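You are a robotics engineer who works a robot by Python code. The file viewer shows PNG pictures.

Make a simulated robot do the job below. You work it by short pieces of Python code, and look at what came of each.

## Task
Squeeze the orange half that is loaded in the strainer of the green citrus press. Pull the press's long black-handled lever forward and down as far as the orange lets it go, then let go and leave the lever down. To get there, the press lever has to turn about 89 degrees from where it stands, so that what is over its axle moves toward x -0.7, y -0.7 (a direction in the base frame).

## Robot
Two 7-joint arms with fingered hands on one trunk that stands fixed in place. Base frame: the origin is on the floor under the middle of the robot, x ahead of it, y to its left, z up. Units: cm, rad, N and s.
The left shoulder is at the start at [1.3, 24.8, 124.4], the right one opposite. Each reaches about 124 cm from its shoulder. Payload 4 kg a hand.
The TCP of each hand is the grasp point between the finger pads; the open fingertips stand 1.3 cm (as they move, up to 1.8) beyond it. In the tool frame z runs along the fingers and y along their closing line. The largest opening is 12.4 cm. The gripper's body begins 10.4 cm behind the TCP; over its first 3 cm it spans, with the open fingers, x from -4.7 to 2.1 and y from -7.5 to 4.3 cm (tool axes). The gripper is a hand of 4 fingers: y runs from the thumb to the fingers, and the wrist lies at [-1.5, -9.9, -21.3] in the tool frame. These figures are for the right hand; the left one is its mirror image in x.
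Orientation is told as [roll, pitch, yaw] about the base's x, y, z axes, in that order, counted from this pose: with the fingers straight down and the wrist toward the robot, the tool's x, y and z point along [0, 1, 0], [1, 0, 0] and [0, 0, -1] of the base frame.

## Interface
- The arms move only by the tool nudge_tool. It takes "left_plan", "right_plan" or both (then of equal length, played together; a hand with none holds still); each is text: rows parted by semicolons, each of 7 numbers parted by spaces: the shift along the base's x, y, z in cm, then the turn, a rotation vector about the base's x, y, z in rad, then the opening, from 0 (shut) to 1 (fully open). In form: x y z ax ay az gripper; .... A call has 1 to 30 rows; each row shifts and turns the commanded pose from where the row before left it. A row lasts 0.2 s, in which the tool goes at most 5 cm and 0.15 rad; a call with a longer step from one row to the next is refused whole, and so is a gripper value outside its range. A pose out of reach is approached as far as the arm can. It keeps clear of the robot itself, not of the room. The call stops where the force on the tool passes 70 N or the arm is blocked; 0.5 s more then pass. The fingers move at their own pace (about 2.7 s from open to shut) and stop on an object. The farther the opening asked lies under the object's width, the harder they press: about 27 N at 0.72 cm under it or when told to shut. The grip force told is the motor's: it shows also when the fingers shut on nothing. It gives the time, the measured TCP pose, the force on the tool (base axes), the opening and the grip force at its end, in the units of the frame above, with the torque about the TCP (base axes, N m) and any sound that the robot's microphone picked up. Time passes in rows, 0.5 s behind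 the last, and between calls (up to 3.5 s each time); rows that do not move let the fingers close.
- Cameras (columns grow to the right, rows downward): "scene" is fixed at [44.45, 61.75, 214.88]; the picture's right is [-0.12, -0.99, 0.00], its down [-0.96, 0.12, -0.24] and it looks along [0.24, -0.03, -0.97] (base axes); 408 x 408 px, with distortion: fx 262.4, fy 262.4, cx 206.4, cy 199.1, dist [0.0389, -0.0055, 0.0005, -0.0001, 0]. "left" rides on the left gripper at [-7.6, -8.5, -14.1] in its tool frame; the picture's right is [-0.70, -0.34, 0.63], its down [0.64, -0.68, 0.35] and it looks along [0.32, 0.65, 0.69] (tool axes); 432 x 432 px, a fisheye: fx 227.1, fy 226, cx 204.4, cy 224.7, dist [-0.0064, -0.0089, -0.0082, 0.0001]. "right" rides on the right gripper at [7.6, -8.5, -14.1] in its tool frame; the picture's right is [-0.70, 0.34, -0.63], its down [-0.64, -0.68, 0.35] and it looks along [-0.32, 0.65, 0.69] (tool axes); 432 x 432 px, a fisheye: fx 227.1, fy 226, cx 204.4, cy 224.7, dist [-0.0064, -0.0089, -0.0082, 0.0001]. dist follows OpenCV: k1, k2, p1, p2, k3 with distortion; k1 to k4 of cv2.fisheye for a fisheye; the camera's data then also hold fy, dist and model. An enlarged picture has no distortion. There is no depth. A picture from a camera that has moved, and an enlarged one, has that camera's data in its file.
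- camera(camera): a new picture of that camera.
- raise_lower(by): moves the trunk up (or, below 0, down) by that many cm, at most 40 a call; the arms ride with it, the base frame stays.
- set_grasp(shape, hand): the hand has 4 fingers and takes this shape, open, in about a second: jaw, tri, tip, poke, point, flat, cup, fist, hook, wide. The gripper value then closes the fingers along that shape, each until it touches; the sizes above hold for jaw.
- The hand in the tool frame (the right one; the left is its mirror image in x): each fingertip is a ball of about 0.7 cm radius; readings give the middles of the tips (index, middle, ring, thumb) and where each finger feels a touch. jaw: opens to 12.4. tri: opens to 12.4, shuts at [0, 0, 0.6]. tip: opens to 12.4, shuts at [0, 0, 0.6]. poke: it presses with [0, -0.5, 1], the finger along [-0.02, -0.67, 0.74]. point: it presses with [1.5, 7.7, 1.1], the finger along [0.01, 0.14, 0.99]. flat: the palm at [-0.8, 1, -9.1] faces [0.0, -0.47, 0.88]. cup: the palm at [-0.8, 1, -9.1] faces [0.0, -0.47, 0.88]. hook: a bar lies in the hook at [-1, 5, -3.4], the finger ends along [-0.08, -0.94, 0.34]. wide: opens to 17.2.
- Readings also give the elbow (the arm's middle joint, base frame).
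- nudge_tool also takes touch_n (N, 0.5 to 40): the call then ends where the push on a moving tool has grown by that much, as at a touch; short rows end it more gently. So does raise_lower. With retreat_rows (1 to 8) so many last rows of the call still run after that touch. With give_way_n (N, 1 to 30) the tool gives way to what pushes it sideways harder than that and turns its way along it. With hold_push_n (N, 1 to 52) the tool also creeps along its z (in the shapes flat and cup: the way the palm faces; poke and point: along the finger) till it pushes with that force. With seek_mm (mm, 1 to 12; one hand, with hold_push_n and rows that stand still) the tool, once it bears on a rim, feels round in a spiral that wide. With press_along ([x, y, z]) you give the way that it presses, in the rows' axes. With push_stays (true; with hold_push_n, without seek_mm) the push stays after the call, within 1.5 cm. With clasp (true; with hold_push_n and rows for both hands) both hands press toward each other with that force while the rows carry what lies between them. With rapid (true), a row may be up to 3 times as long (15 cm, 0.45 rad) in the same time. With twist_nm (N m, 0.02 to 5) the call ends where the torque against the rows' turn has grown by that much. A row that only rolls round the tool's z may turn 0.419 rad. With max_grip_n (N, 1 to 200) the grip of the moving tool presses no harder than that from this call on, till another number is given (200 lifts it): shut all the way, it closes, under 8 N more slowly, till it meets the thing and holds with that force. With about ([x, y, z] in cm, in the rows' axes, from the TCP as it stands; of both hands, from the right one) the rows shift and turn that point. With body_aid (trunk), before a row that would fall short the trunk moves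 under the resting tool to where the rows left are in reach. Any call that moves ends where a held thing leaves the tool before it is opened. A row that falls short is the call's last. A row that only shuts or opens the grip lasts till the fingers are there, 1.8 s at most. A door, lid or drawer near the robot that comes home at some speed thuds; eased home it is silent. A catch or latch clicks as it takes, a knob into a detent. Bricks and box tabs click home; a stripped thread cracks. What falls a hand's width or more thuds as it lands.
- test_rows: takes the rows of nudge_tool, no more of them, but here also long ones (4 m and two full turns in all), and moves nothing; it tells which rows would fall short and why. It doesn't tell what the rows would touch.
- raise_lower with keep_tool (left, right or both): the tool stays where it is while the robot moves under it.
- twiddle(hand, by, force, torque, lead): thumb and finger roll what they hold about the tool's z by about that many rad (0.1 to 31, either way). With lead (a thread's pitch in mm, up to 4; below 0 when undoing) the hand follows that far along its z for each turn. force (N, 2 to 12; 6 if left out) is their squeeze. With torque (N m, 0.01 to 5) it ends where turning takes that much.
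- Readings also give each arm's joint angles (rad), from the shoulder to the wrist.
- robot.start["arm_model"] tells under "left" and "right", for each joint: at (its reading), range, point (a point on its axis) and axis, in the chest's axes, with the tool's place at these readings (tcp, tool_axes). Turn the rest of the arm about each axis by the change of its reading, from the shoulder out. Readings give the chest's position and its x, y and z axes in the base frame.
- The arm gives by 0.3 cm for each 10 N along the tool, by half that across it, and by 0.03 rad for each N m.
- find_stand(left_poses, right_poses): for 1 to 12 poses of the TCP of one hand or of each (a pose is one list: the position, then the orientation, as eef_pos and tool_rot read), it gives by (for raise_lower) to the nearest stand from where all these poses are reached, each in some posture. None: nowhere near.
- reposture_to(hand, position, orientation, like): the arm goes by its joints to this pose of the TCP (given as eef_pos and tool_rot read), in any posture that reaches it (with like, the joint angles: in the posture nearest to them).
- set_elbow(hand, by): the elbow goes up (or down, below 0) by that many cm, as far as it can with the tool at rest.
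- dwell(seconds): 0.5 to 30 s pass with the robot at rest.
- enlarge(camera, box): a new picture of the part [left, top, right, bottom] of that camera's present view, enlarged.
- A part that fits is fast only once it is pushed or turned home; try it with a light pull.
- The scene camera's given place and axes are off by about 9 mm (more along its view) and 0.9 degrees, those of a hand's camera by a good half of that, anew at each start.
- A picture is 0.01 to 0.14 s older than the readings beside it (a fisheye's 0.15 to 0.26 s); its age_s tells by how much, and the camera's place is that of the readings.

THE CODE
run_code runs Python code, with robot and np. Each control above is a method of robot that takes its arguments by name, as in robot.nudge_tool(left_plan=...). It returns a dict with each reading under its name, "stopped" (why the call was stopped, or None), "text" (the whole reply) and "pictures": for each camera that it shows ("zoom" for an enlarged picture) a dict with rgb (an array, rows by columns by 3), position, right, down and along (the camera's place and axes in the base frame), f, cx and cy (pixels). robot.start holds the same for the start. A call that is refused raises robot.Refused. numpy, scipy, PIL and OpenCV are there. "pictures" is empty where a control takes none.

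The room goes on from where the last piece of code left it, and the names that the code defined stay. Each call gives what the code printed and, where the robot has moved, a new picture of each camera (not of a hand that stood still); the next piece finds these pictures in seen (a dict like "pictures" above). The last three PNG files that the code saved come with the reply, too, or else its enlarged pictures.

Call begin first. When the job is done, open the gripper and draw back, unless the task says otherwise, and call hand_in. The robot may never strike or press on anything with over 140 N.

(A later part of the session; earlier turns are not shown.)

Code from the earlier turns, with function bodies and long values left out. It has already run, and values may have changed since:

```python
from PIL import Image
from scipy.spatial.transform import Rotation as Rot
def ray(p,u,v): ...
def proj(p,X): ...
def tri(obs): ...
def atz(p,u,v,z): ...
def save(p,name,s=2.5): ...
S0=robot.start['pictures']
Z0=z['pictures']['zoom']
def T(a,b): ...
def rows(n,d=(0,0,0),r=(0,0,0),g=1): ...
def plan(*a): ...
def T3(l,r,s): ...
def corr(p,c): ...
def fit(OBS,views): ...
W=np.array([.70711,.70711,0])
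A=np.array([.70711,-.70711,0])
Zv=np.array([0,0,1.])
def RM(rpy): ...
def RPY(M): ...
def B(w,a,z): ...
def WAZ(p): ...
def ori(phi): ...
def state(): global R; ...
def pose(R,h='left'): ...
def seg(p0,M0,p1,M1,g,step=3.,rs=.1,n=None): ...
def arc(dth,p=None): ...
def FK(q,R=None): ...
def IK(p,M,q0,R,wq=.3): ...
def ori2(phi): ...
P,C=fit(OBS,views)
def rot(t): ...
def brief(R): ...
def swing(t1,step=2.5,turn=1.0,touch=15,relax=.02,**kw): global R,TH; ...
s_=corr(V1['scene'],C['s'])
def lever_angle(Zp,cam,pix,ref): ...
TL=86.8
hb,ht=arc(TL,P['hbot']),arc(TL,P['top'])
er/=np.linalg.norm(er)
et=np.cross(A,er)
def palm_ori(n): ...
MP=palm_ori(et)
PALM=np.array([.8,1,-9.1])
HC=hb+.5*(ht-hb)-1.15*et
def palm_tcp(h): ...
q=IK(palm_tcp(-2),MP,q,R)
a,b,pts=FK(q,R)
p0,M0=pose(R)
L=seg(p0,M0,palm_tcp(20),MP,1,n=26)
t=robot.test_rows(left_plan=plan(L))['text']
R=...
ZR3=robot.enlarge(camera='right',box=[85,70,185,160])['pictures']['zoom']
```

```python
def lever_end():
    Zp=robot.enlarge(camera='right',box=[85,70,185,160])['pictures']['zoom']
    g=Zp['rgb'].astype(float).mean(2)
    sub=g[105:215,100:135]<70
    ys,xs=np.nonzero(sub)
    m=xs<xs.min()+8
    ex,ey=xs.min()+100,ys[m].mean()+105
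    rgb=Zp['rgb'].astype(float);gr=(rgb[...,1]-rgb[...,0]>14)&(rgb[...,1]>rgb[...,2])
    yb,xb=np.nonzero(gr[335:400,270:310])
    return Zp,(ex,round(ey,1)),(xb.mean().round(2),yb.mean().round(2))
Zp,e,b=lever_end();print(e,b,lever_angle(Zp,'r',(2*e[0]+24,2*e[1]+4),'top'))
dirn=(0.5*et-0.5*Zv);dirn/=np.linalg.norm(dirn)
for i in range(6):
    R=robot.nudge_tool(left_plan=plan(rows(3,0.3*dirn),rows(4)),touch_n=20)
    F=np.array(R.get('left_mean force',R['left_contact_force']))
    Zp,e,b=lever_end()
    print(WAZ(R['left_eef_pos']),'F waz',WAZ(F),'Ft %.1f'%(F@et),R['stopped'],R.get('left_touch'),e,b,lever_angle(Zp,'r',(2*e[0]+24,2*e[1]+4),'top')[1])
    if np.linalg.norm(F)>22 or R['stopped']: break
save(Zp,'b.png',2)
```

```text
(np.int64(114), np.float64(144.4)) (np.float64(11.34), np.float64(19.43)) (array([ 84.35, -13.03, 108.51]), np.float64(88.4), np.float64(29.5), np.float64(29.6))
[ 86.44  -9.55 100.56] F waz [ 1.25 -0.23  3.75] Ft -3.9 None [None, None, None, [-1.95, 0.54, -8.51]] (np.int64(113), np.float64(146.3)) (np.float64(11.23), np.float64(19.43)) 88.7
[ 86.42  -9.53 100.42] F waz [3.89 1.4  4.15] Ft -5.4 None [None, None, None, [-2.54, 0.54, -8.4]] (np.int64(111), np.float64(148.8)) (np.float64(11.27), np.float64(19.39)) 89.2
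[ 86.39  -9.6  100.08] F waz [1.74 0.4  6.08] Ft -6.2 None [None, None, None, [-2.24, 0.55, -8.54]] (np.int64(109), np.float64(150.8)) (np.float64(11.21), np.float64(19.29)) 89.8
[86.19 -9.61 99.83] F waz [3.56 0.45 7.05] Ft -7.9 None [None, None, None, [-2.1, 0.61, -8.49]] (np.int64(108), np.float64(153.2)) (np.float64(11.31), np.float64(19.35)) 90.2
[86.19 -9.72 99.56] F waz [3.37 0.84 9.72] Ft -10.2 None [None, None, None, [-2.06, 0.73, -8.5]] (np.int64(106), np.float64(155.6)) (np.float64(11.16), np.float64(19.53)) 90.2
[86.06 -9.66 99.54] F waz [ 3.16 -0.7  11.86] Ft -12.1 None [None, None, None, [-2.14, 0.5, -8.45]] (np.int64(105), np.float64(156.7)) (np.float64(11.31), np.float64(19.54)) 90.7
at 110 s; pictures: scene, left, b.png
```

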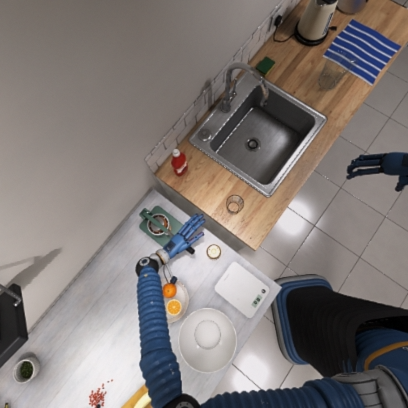

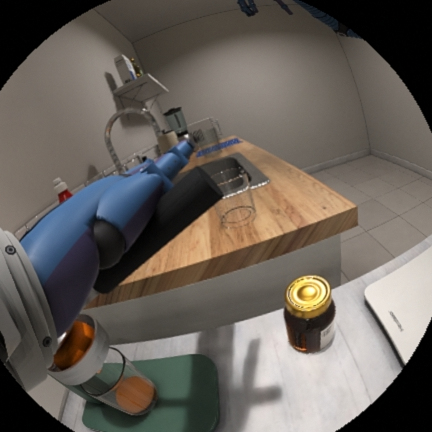

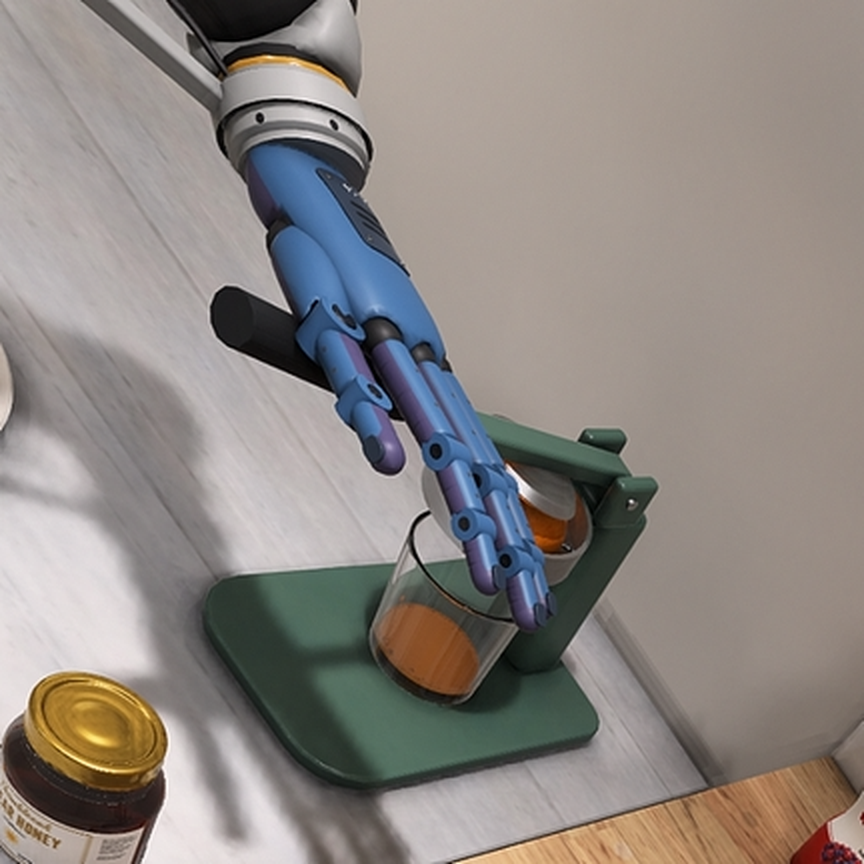

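```python
b0=np.array(b)
for i in range(9):
    R=robot.nudge_tool(left_plan=plan(rows(3,0.35*dirn),rows(4)),touch_n=20)
    F=np.array(R.get('left_mean force',R['left_contact_force']))
    Zp,e,b=lever_end()
    print(WAZ(R['left_eef_pos']),'F waz',WAZ(F),'Ft %.1f'%(F@et),R['stopped'],R.get('left_touch'),np.array(e),np.array(b),lever_angle(Zp,'r',(2*e[0]+24,2*e[1]+4),'top')[1:3],[l for l in R['text'].split('\n') if 'sound' in l or 'heard' in l])
    if np.linalg.norm(F)>27 or R['stopped'] or np.linalg.norm(np.array(b)-b0)>1.0: break
save(Zp,'b.png',2)
save(robot.camera(camera='left')['pictures']['left'],'a.png',2)
```

```text
[86.03 -9.55 99.22] F waz [ 4.12 -0.6  13.88] Ft -14.3 None [None, None, None, [-1.96, 0.62, -8.46]] [104.  159.8] [11.45 19.64] (np.float64(91.4), np.float64(29.4)) []
[86.04 -9.53 98.94] F waz [ 5.57 -0.71 16.57] Ft -17.4 None [None, None, None, [-2.18, 0.59, -8.6]] [102.  161.7] [11.31 19.48] (np.float64(91.8), np.float64(29.5)) []
[85.96 -9.65 98.8 ] F waz [ 1.91 -1.77 20.2 ] Ft -19.0 None [None, None, None, [-1.76, 0.67, -8.57]] [101.  164.5] [11.35 19.89] (np.float64(92.4), np.float64(29.5)) []
[85.81 -9.51 98.68] F waz [10.83  1.17 19.05] Ft -21.9 None [None, None, None, [-2.09, 0.5, -8.57]] [101.  165.9] [11.4  20.06] (np.float64(92.6), np.float64(29.4)) []
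[85.84 -9.57 98.39] F waz [ 4.67 -2.89 24.67] Ft -24.3 None [None, None, None, [-1.96, 0.56, -8.65]] [100.  168.4] [11.37 19.64] (np.float64(93.2), np.float64(29.3)) []
[85.94 -9.52 98.11] F waz [ 6.99 -0.52 26.48] Ft -26.9 None [None, None, None, [-2.17, 0.55, -8.54]] [100. 170.] [11.22 19.24] (np.float64(93.7), np.float64(29.2)) []
at 121 s; pictures: scene, left, b.png, a.png
```

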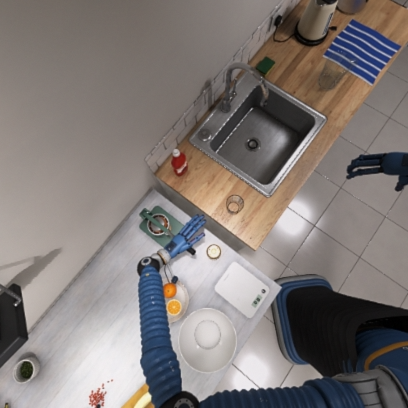

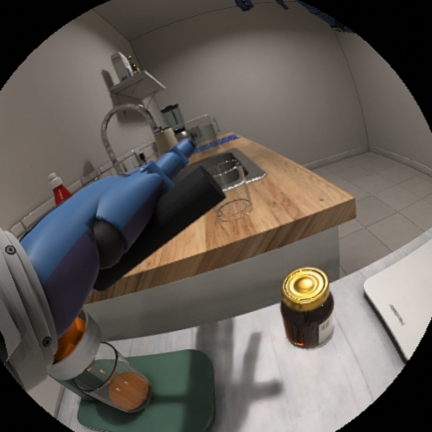

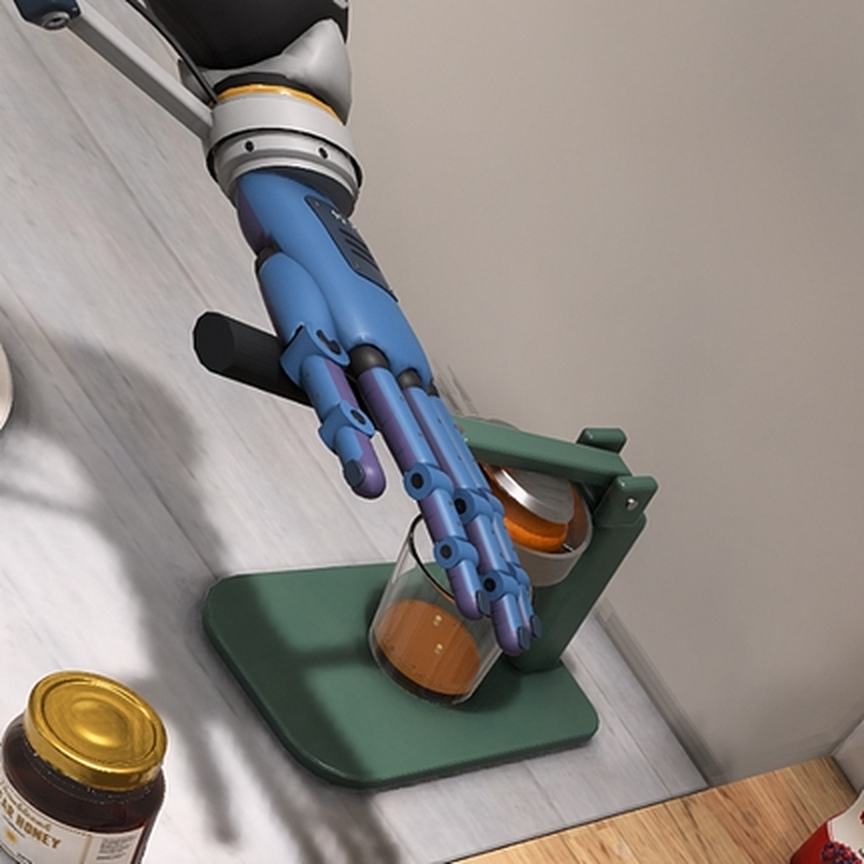

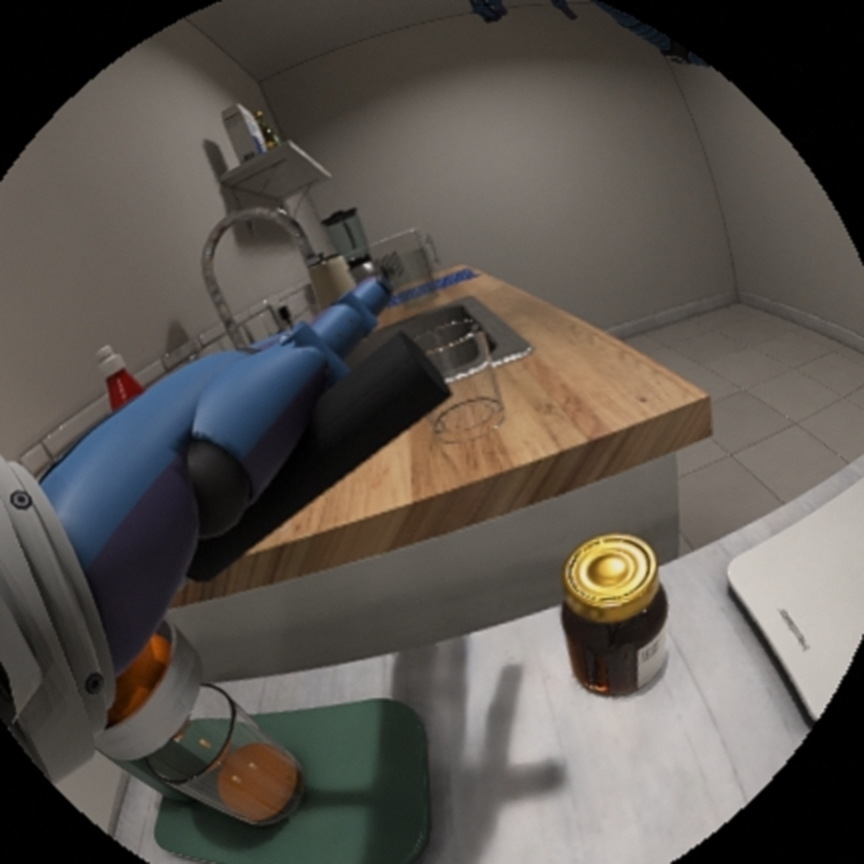

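```python
def lever_end():
    Zp=robot.enlarge(camera='right',box=[85,70,185,160])['pictures']['zoom']
    g=Zp['rgb'].astype(float).mean(2)
    sub=g[105:215,80:135]<70
    ys,xs=np.nonzero(sub)
    m=xs<xs.min()+8
    ex,ey=xs.min()+80,ys[m].mean()+105
    rgb=Zp['rgb'].astype(float);gr=(rgb[...,1]-rgb[...,0]>14)&(rgb[...,1]>rgb[...,2])
    yb,xb=np.nonzero(gr[335:400,270:310])
    return Zp,(ex,round(ey,1)),(xb.mean().round(2),yb.mean().round(2))
def show():
    F=np.array(R.get('left_mean force',R['left_contact_force']))
    Zp,e,b=lever_end()
    print(WAZ(R['left_eef_pos']),'F waz',WAZ(F),'Ft %.1f'%(F@et),R['stopped'],np.array(e),np.array(b),lever_angle(Zp,'r',(2*e[0]+24,2*e[1]+4),'top')[1:3])
    return F,Zp,np.array(b)
for i in range(3):
    R=robot.dwell(seconds=3);F,Zp,b=show()
save(Zp,'b.png',2)
```

```text
[85.81 -9.71 98.19] F waz [ 6.95 -0.32 26.31] Ft -26.7 None [ 98.  171.2] [11.42 20.3 ] (np.float64(93.6), np.float64(29.5))
[85.84 -9.69 98.17] F waz [ 7.21 -0.4  26.32] Ft -26.8 None [ 97.  170.4] [11.37 19.76] (np.float64(93.5), np.float64(29.6))
[85.93 -9.66 98.14] F waz [ 8.25  0.09 25.94] Ft -27.0 None [ 97.  169.8] [11.23 19.56] (np.float64(93.2), np.float64(29.7))
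at 130 s; pictures: scene, b.png
```

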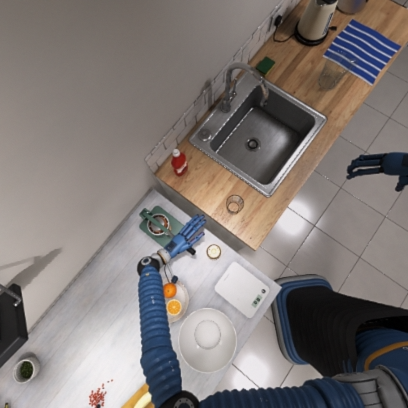

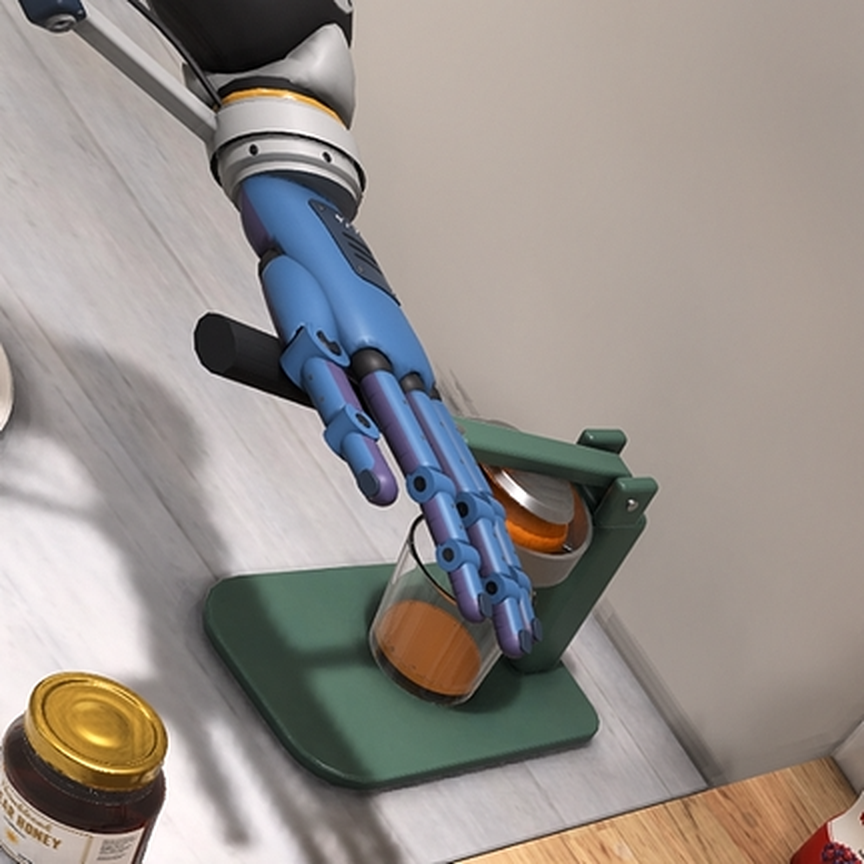

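```python
for i in range(4):
    R=robot.nudge_tool(left_plan=plan(rows(3,-0.35*Zv+0.03*W),rows(4)),touch_n=20)
    F,Zp,b=show()
    if np.linalg.norm(F)>34 or R['stopped'] or np.linalg.norm(b-b0)>1.3: break
R=robot.dwell(seconds=4);F,Zp,b=show()
save(Zp,'b.png',2)
```

```text
[85.82 -9.68 97.95] F waz [ 6.47  0.43 29.98] Ft -29.8 None [ 97.  173.3] [11.4  20.46] (np.float64(93.6), np.float64(29.5))
[85.86 -9.65 97.71] F waz [ 4.38  0.34 33.63] Ft -32.2 None [ 94.  174.3] [11.19 19.6 ] (np.float64(94.0), np.float64(29.6))
[85.98 -9.54 97.44] F waz [ 0.83 -0.92 37.7 ] Ft -34.4 None [ 94.  176.5] [11.32 19.98] (np.float64(94.5), np.float64(29.5))
[85.94 -9.5  97.47] F waz [ 2.26 -0.56 37.19] Ft -34.5 None [ 93.  175.3] [11.25 19.35] (np.float64(95.0), np.float64(29.5))
at 139 s; pictures: scene, left, b.png
```

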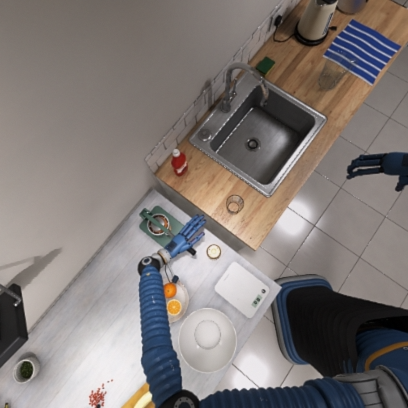

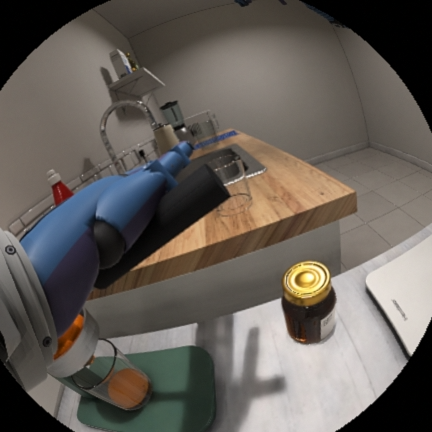

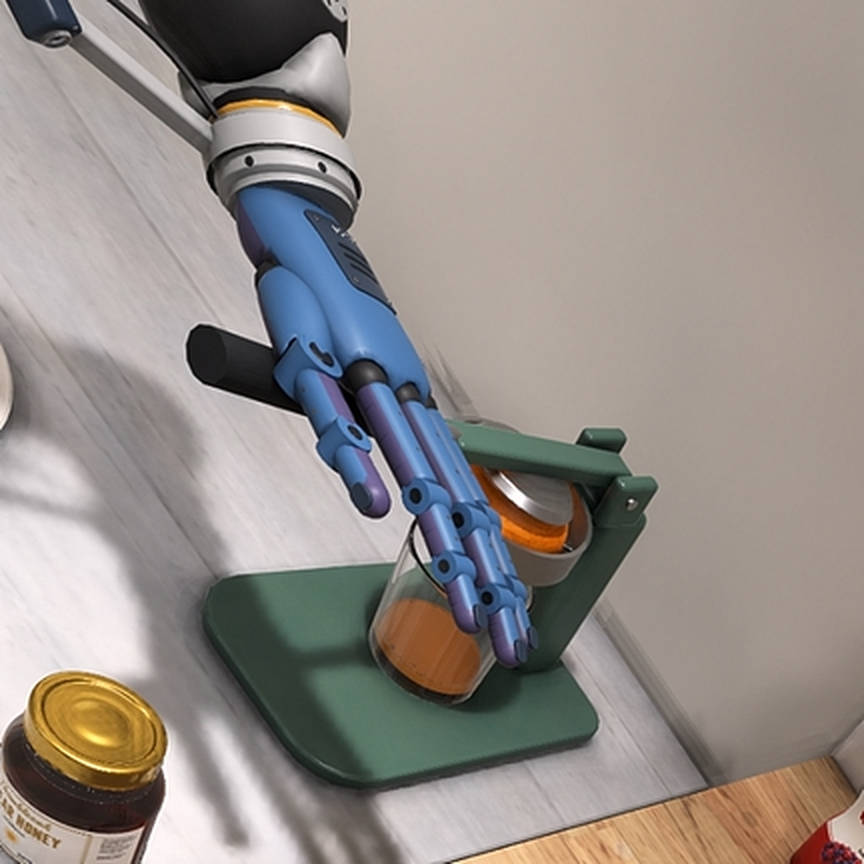

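```python
R=robot.nudge_tool(left_plan=plan(rows(28,-3.5*dirn)));F,Zp,b=show()
R=robot.nudge_tool(left_plan=plan(rows(28,-4*dirn)));F,Zp,b=show();print(R.get('left_touch'))
R=robot.nudge_tool(left_plan=plan(rows(8,14*Zv)));F,Zp,b=show()
save(Zp,'b.png',2)
```

```text
[86.4  -9.61 99.49] F waz [1.63 0.78 5.7 ] Ft -5.8 None [106.  155.8] [11.29 19.28] (np.float64(90.7), np.float64(29.6))
[ 87.11  -9.52 103.17] F waz [-0.64  0.35  0.5 ] Ft -0.2 None [115.  143.3] [11.22 19.42] (np.float64(88.1), np.float64(29.5))
None
[ 87.12  -9.46 117.1 ] F waz [-0.21  0.35  1.  ] Ft -0.8 None [115.  143.5] [11.3  19.54] (np.float64(88.1), np.float64(29.5))
at 154 s; pictures: scene, left, b.png
```

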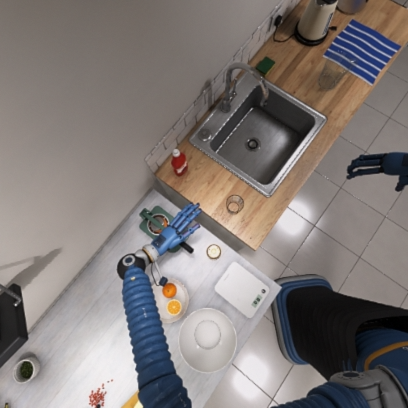

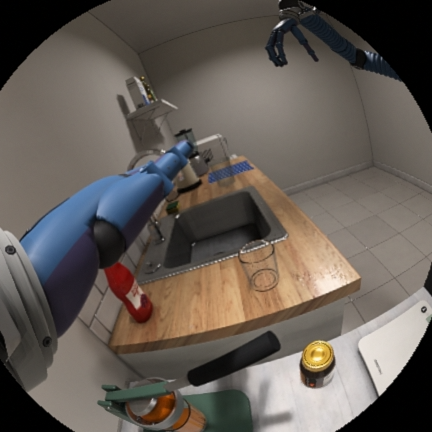

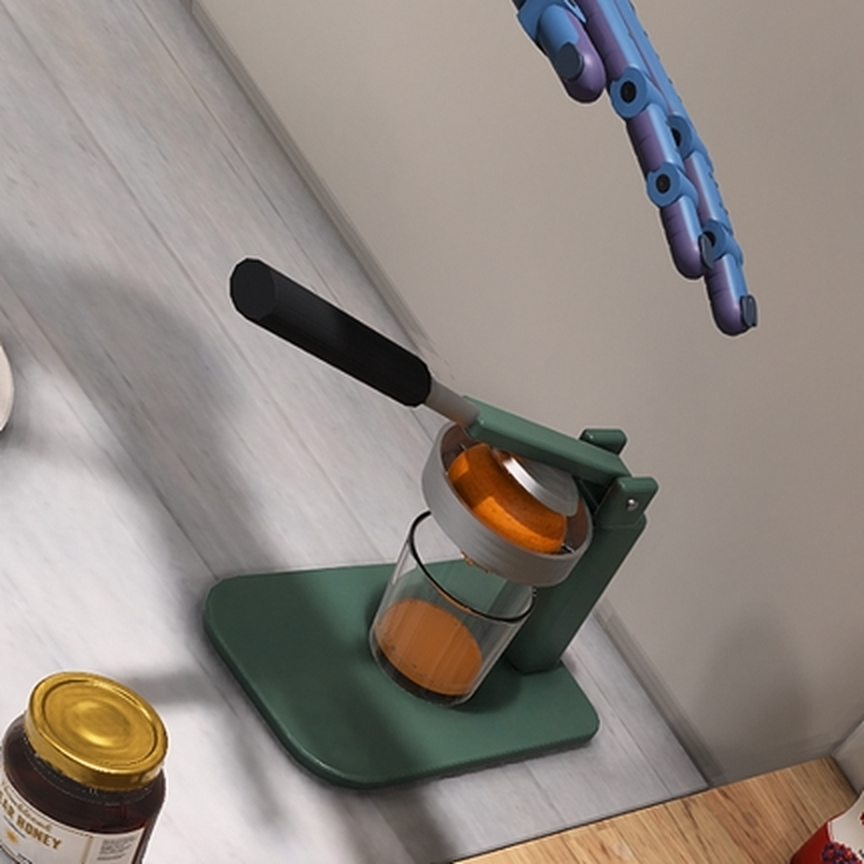

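```python
L=rows(10,10*Zv-18*W+6*A)
t=robot.test_rows(left_plan=plan(L))['text'];print(t)
if t.startswith('every'):
    R=robot.nudge_tool(left_plan=plan(L),touch_n=8)
R=robot.set_grasp(shape='jaw',hand='left')
R=robot.dwell(seconds=4);F,Zp,b=show();print(R['left_width'],R['left_elbow'])
save(Zp,'b.png',2)
ZE=robot.enlarge(camera='scene',box=[95,165,205,275])['pictures']['zoom']
Image.fromarray(np.hstack([Z0['rgb'],ZE['rgb']])).resize((1428,714),Image.LANCZOS).save('a.png')
sE=robot.camera(camera='scene')['pictures']['scene']
Image.fromarray(np.hstack([S0['scene']['rgb'],sE['rgb']])).resize((1428,714),Image.LANCZOS).save('c.png')
```

```text
every row is in reach
left fingertips at the last pose, as now bent (base frame): [[54.5, 46.5, 134.9], [56.9, 47.0, 133.9], [57.6, 49.2, 132.9], [49.0, 47.9, 136.9]]
[ 69.29  -3.49 127.26] F waz [ 0.03 -0.1  -0.1 ] Ft 0.1 None [115.  143.3] [11.33 19.59] (np.float64(88.1), np.float64(29.5))
12.35 [-5.91, 63.49, 158.49]
at 168 s; pictures: scene, left, b.png, a.png, c.png
```

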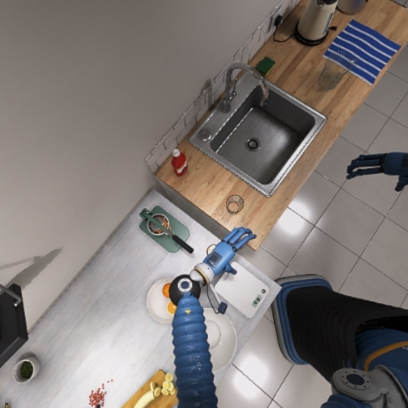

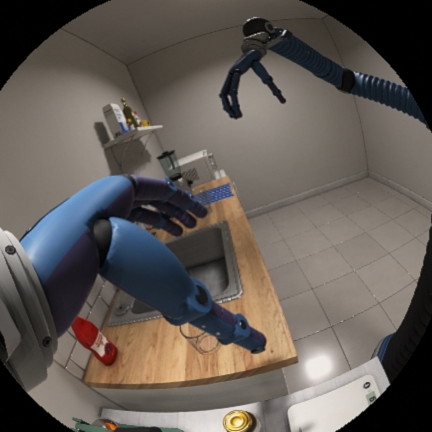

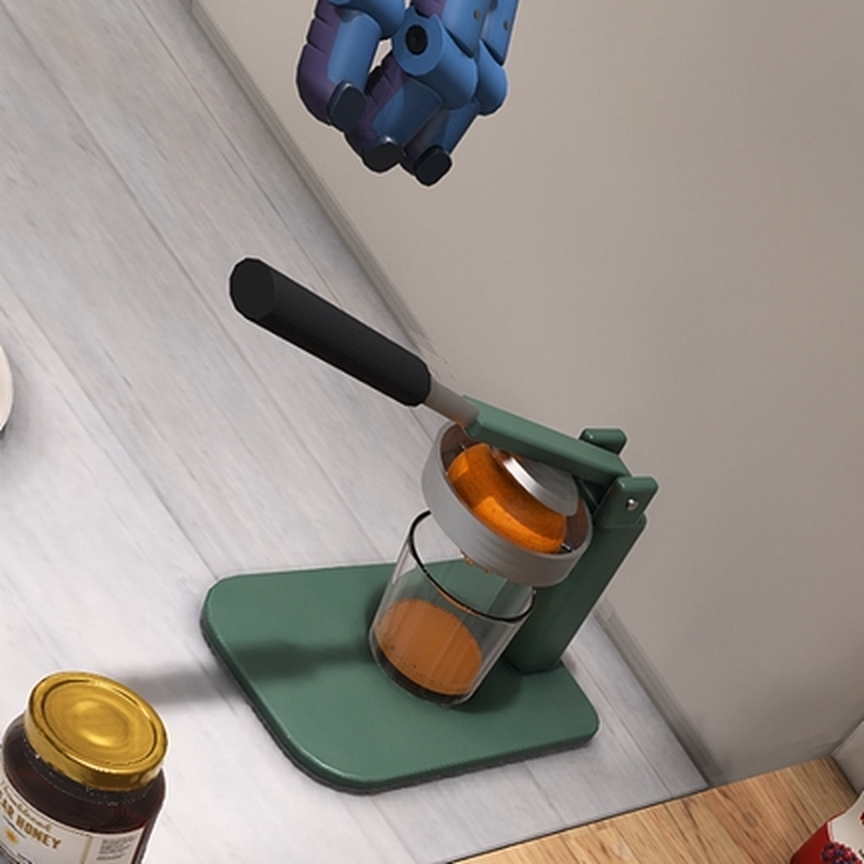

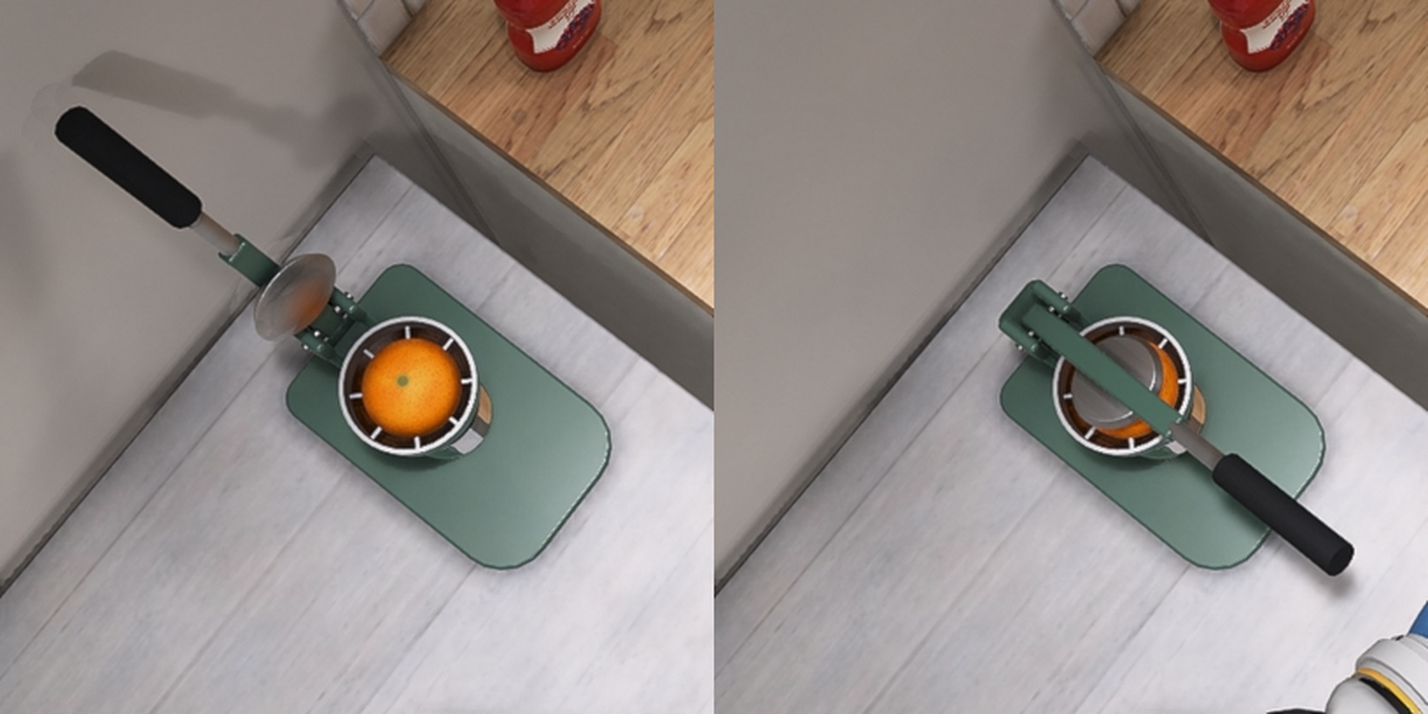

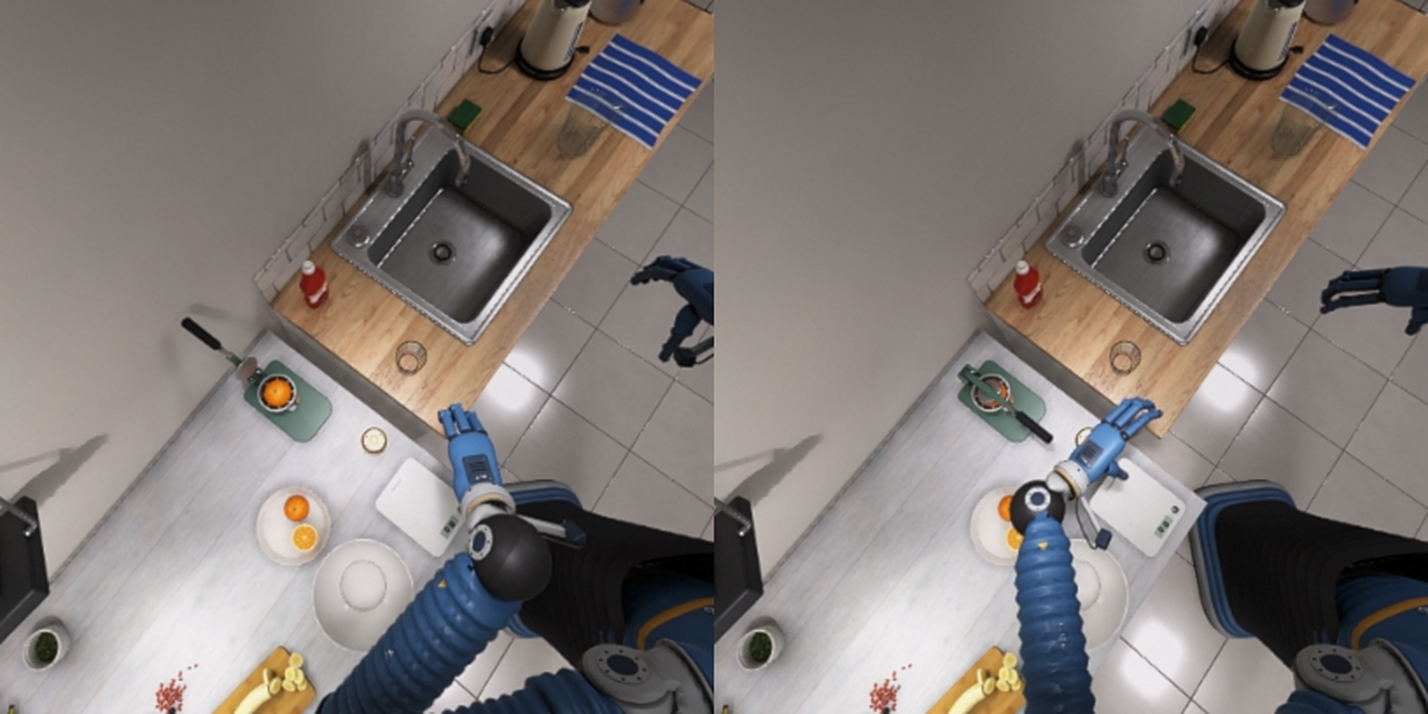

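Request:
hand_in()

```text
Handed in.
```

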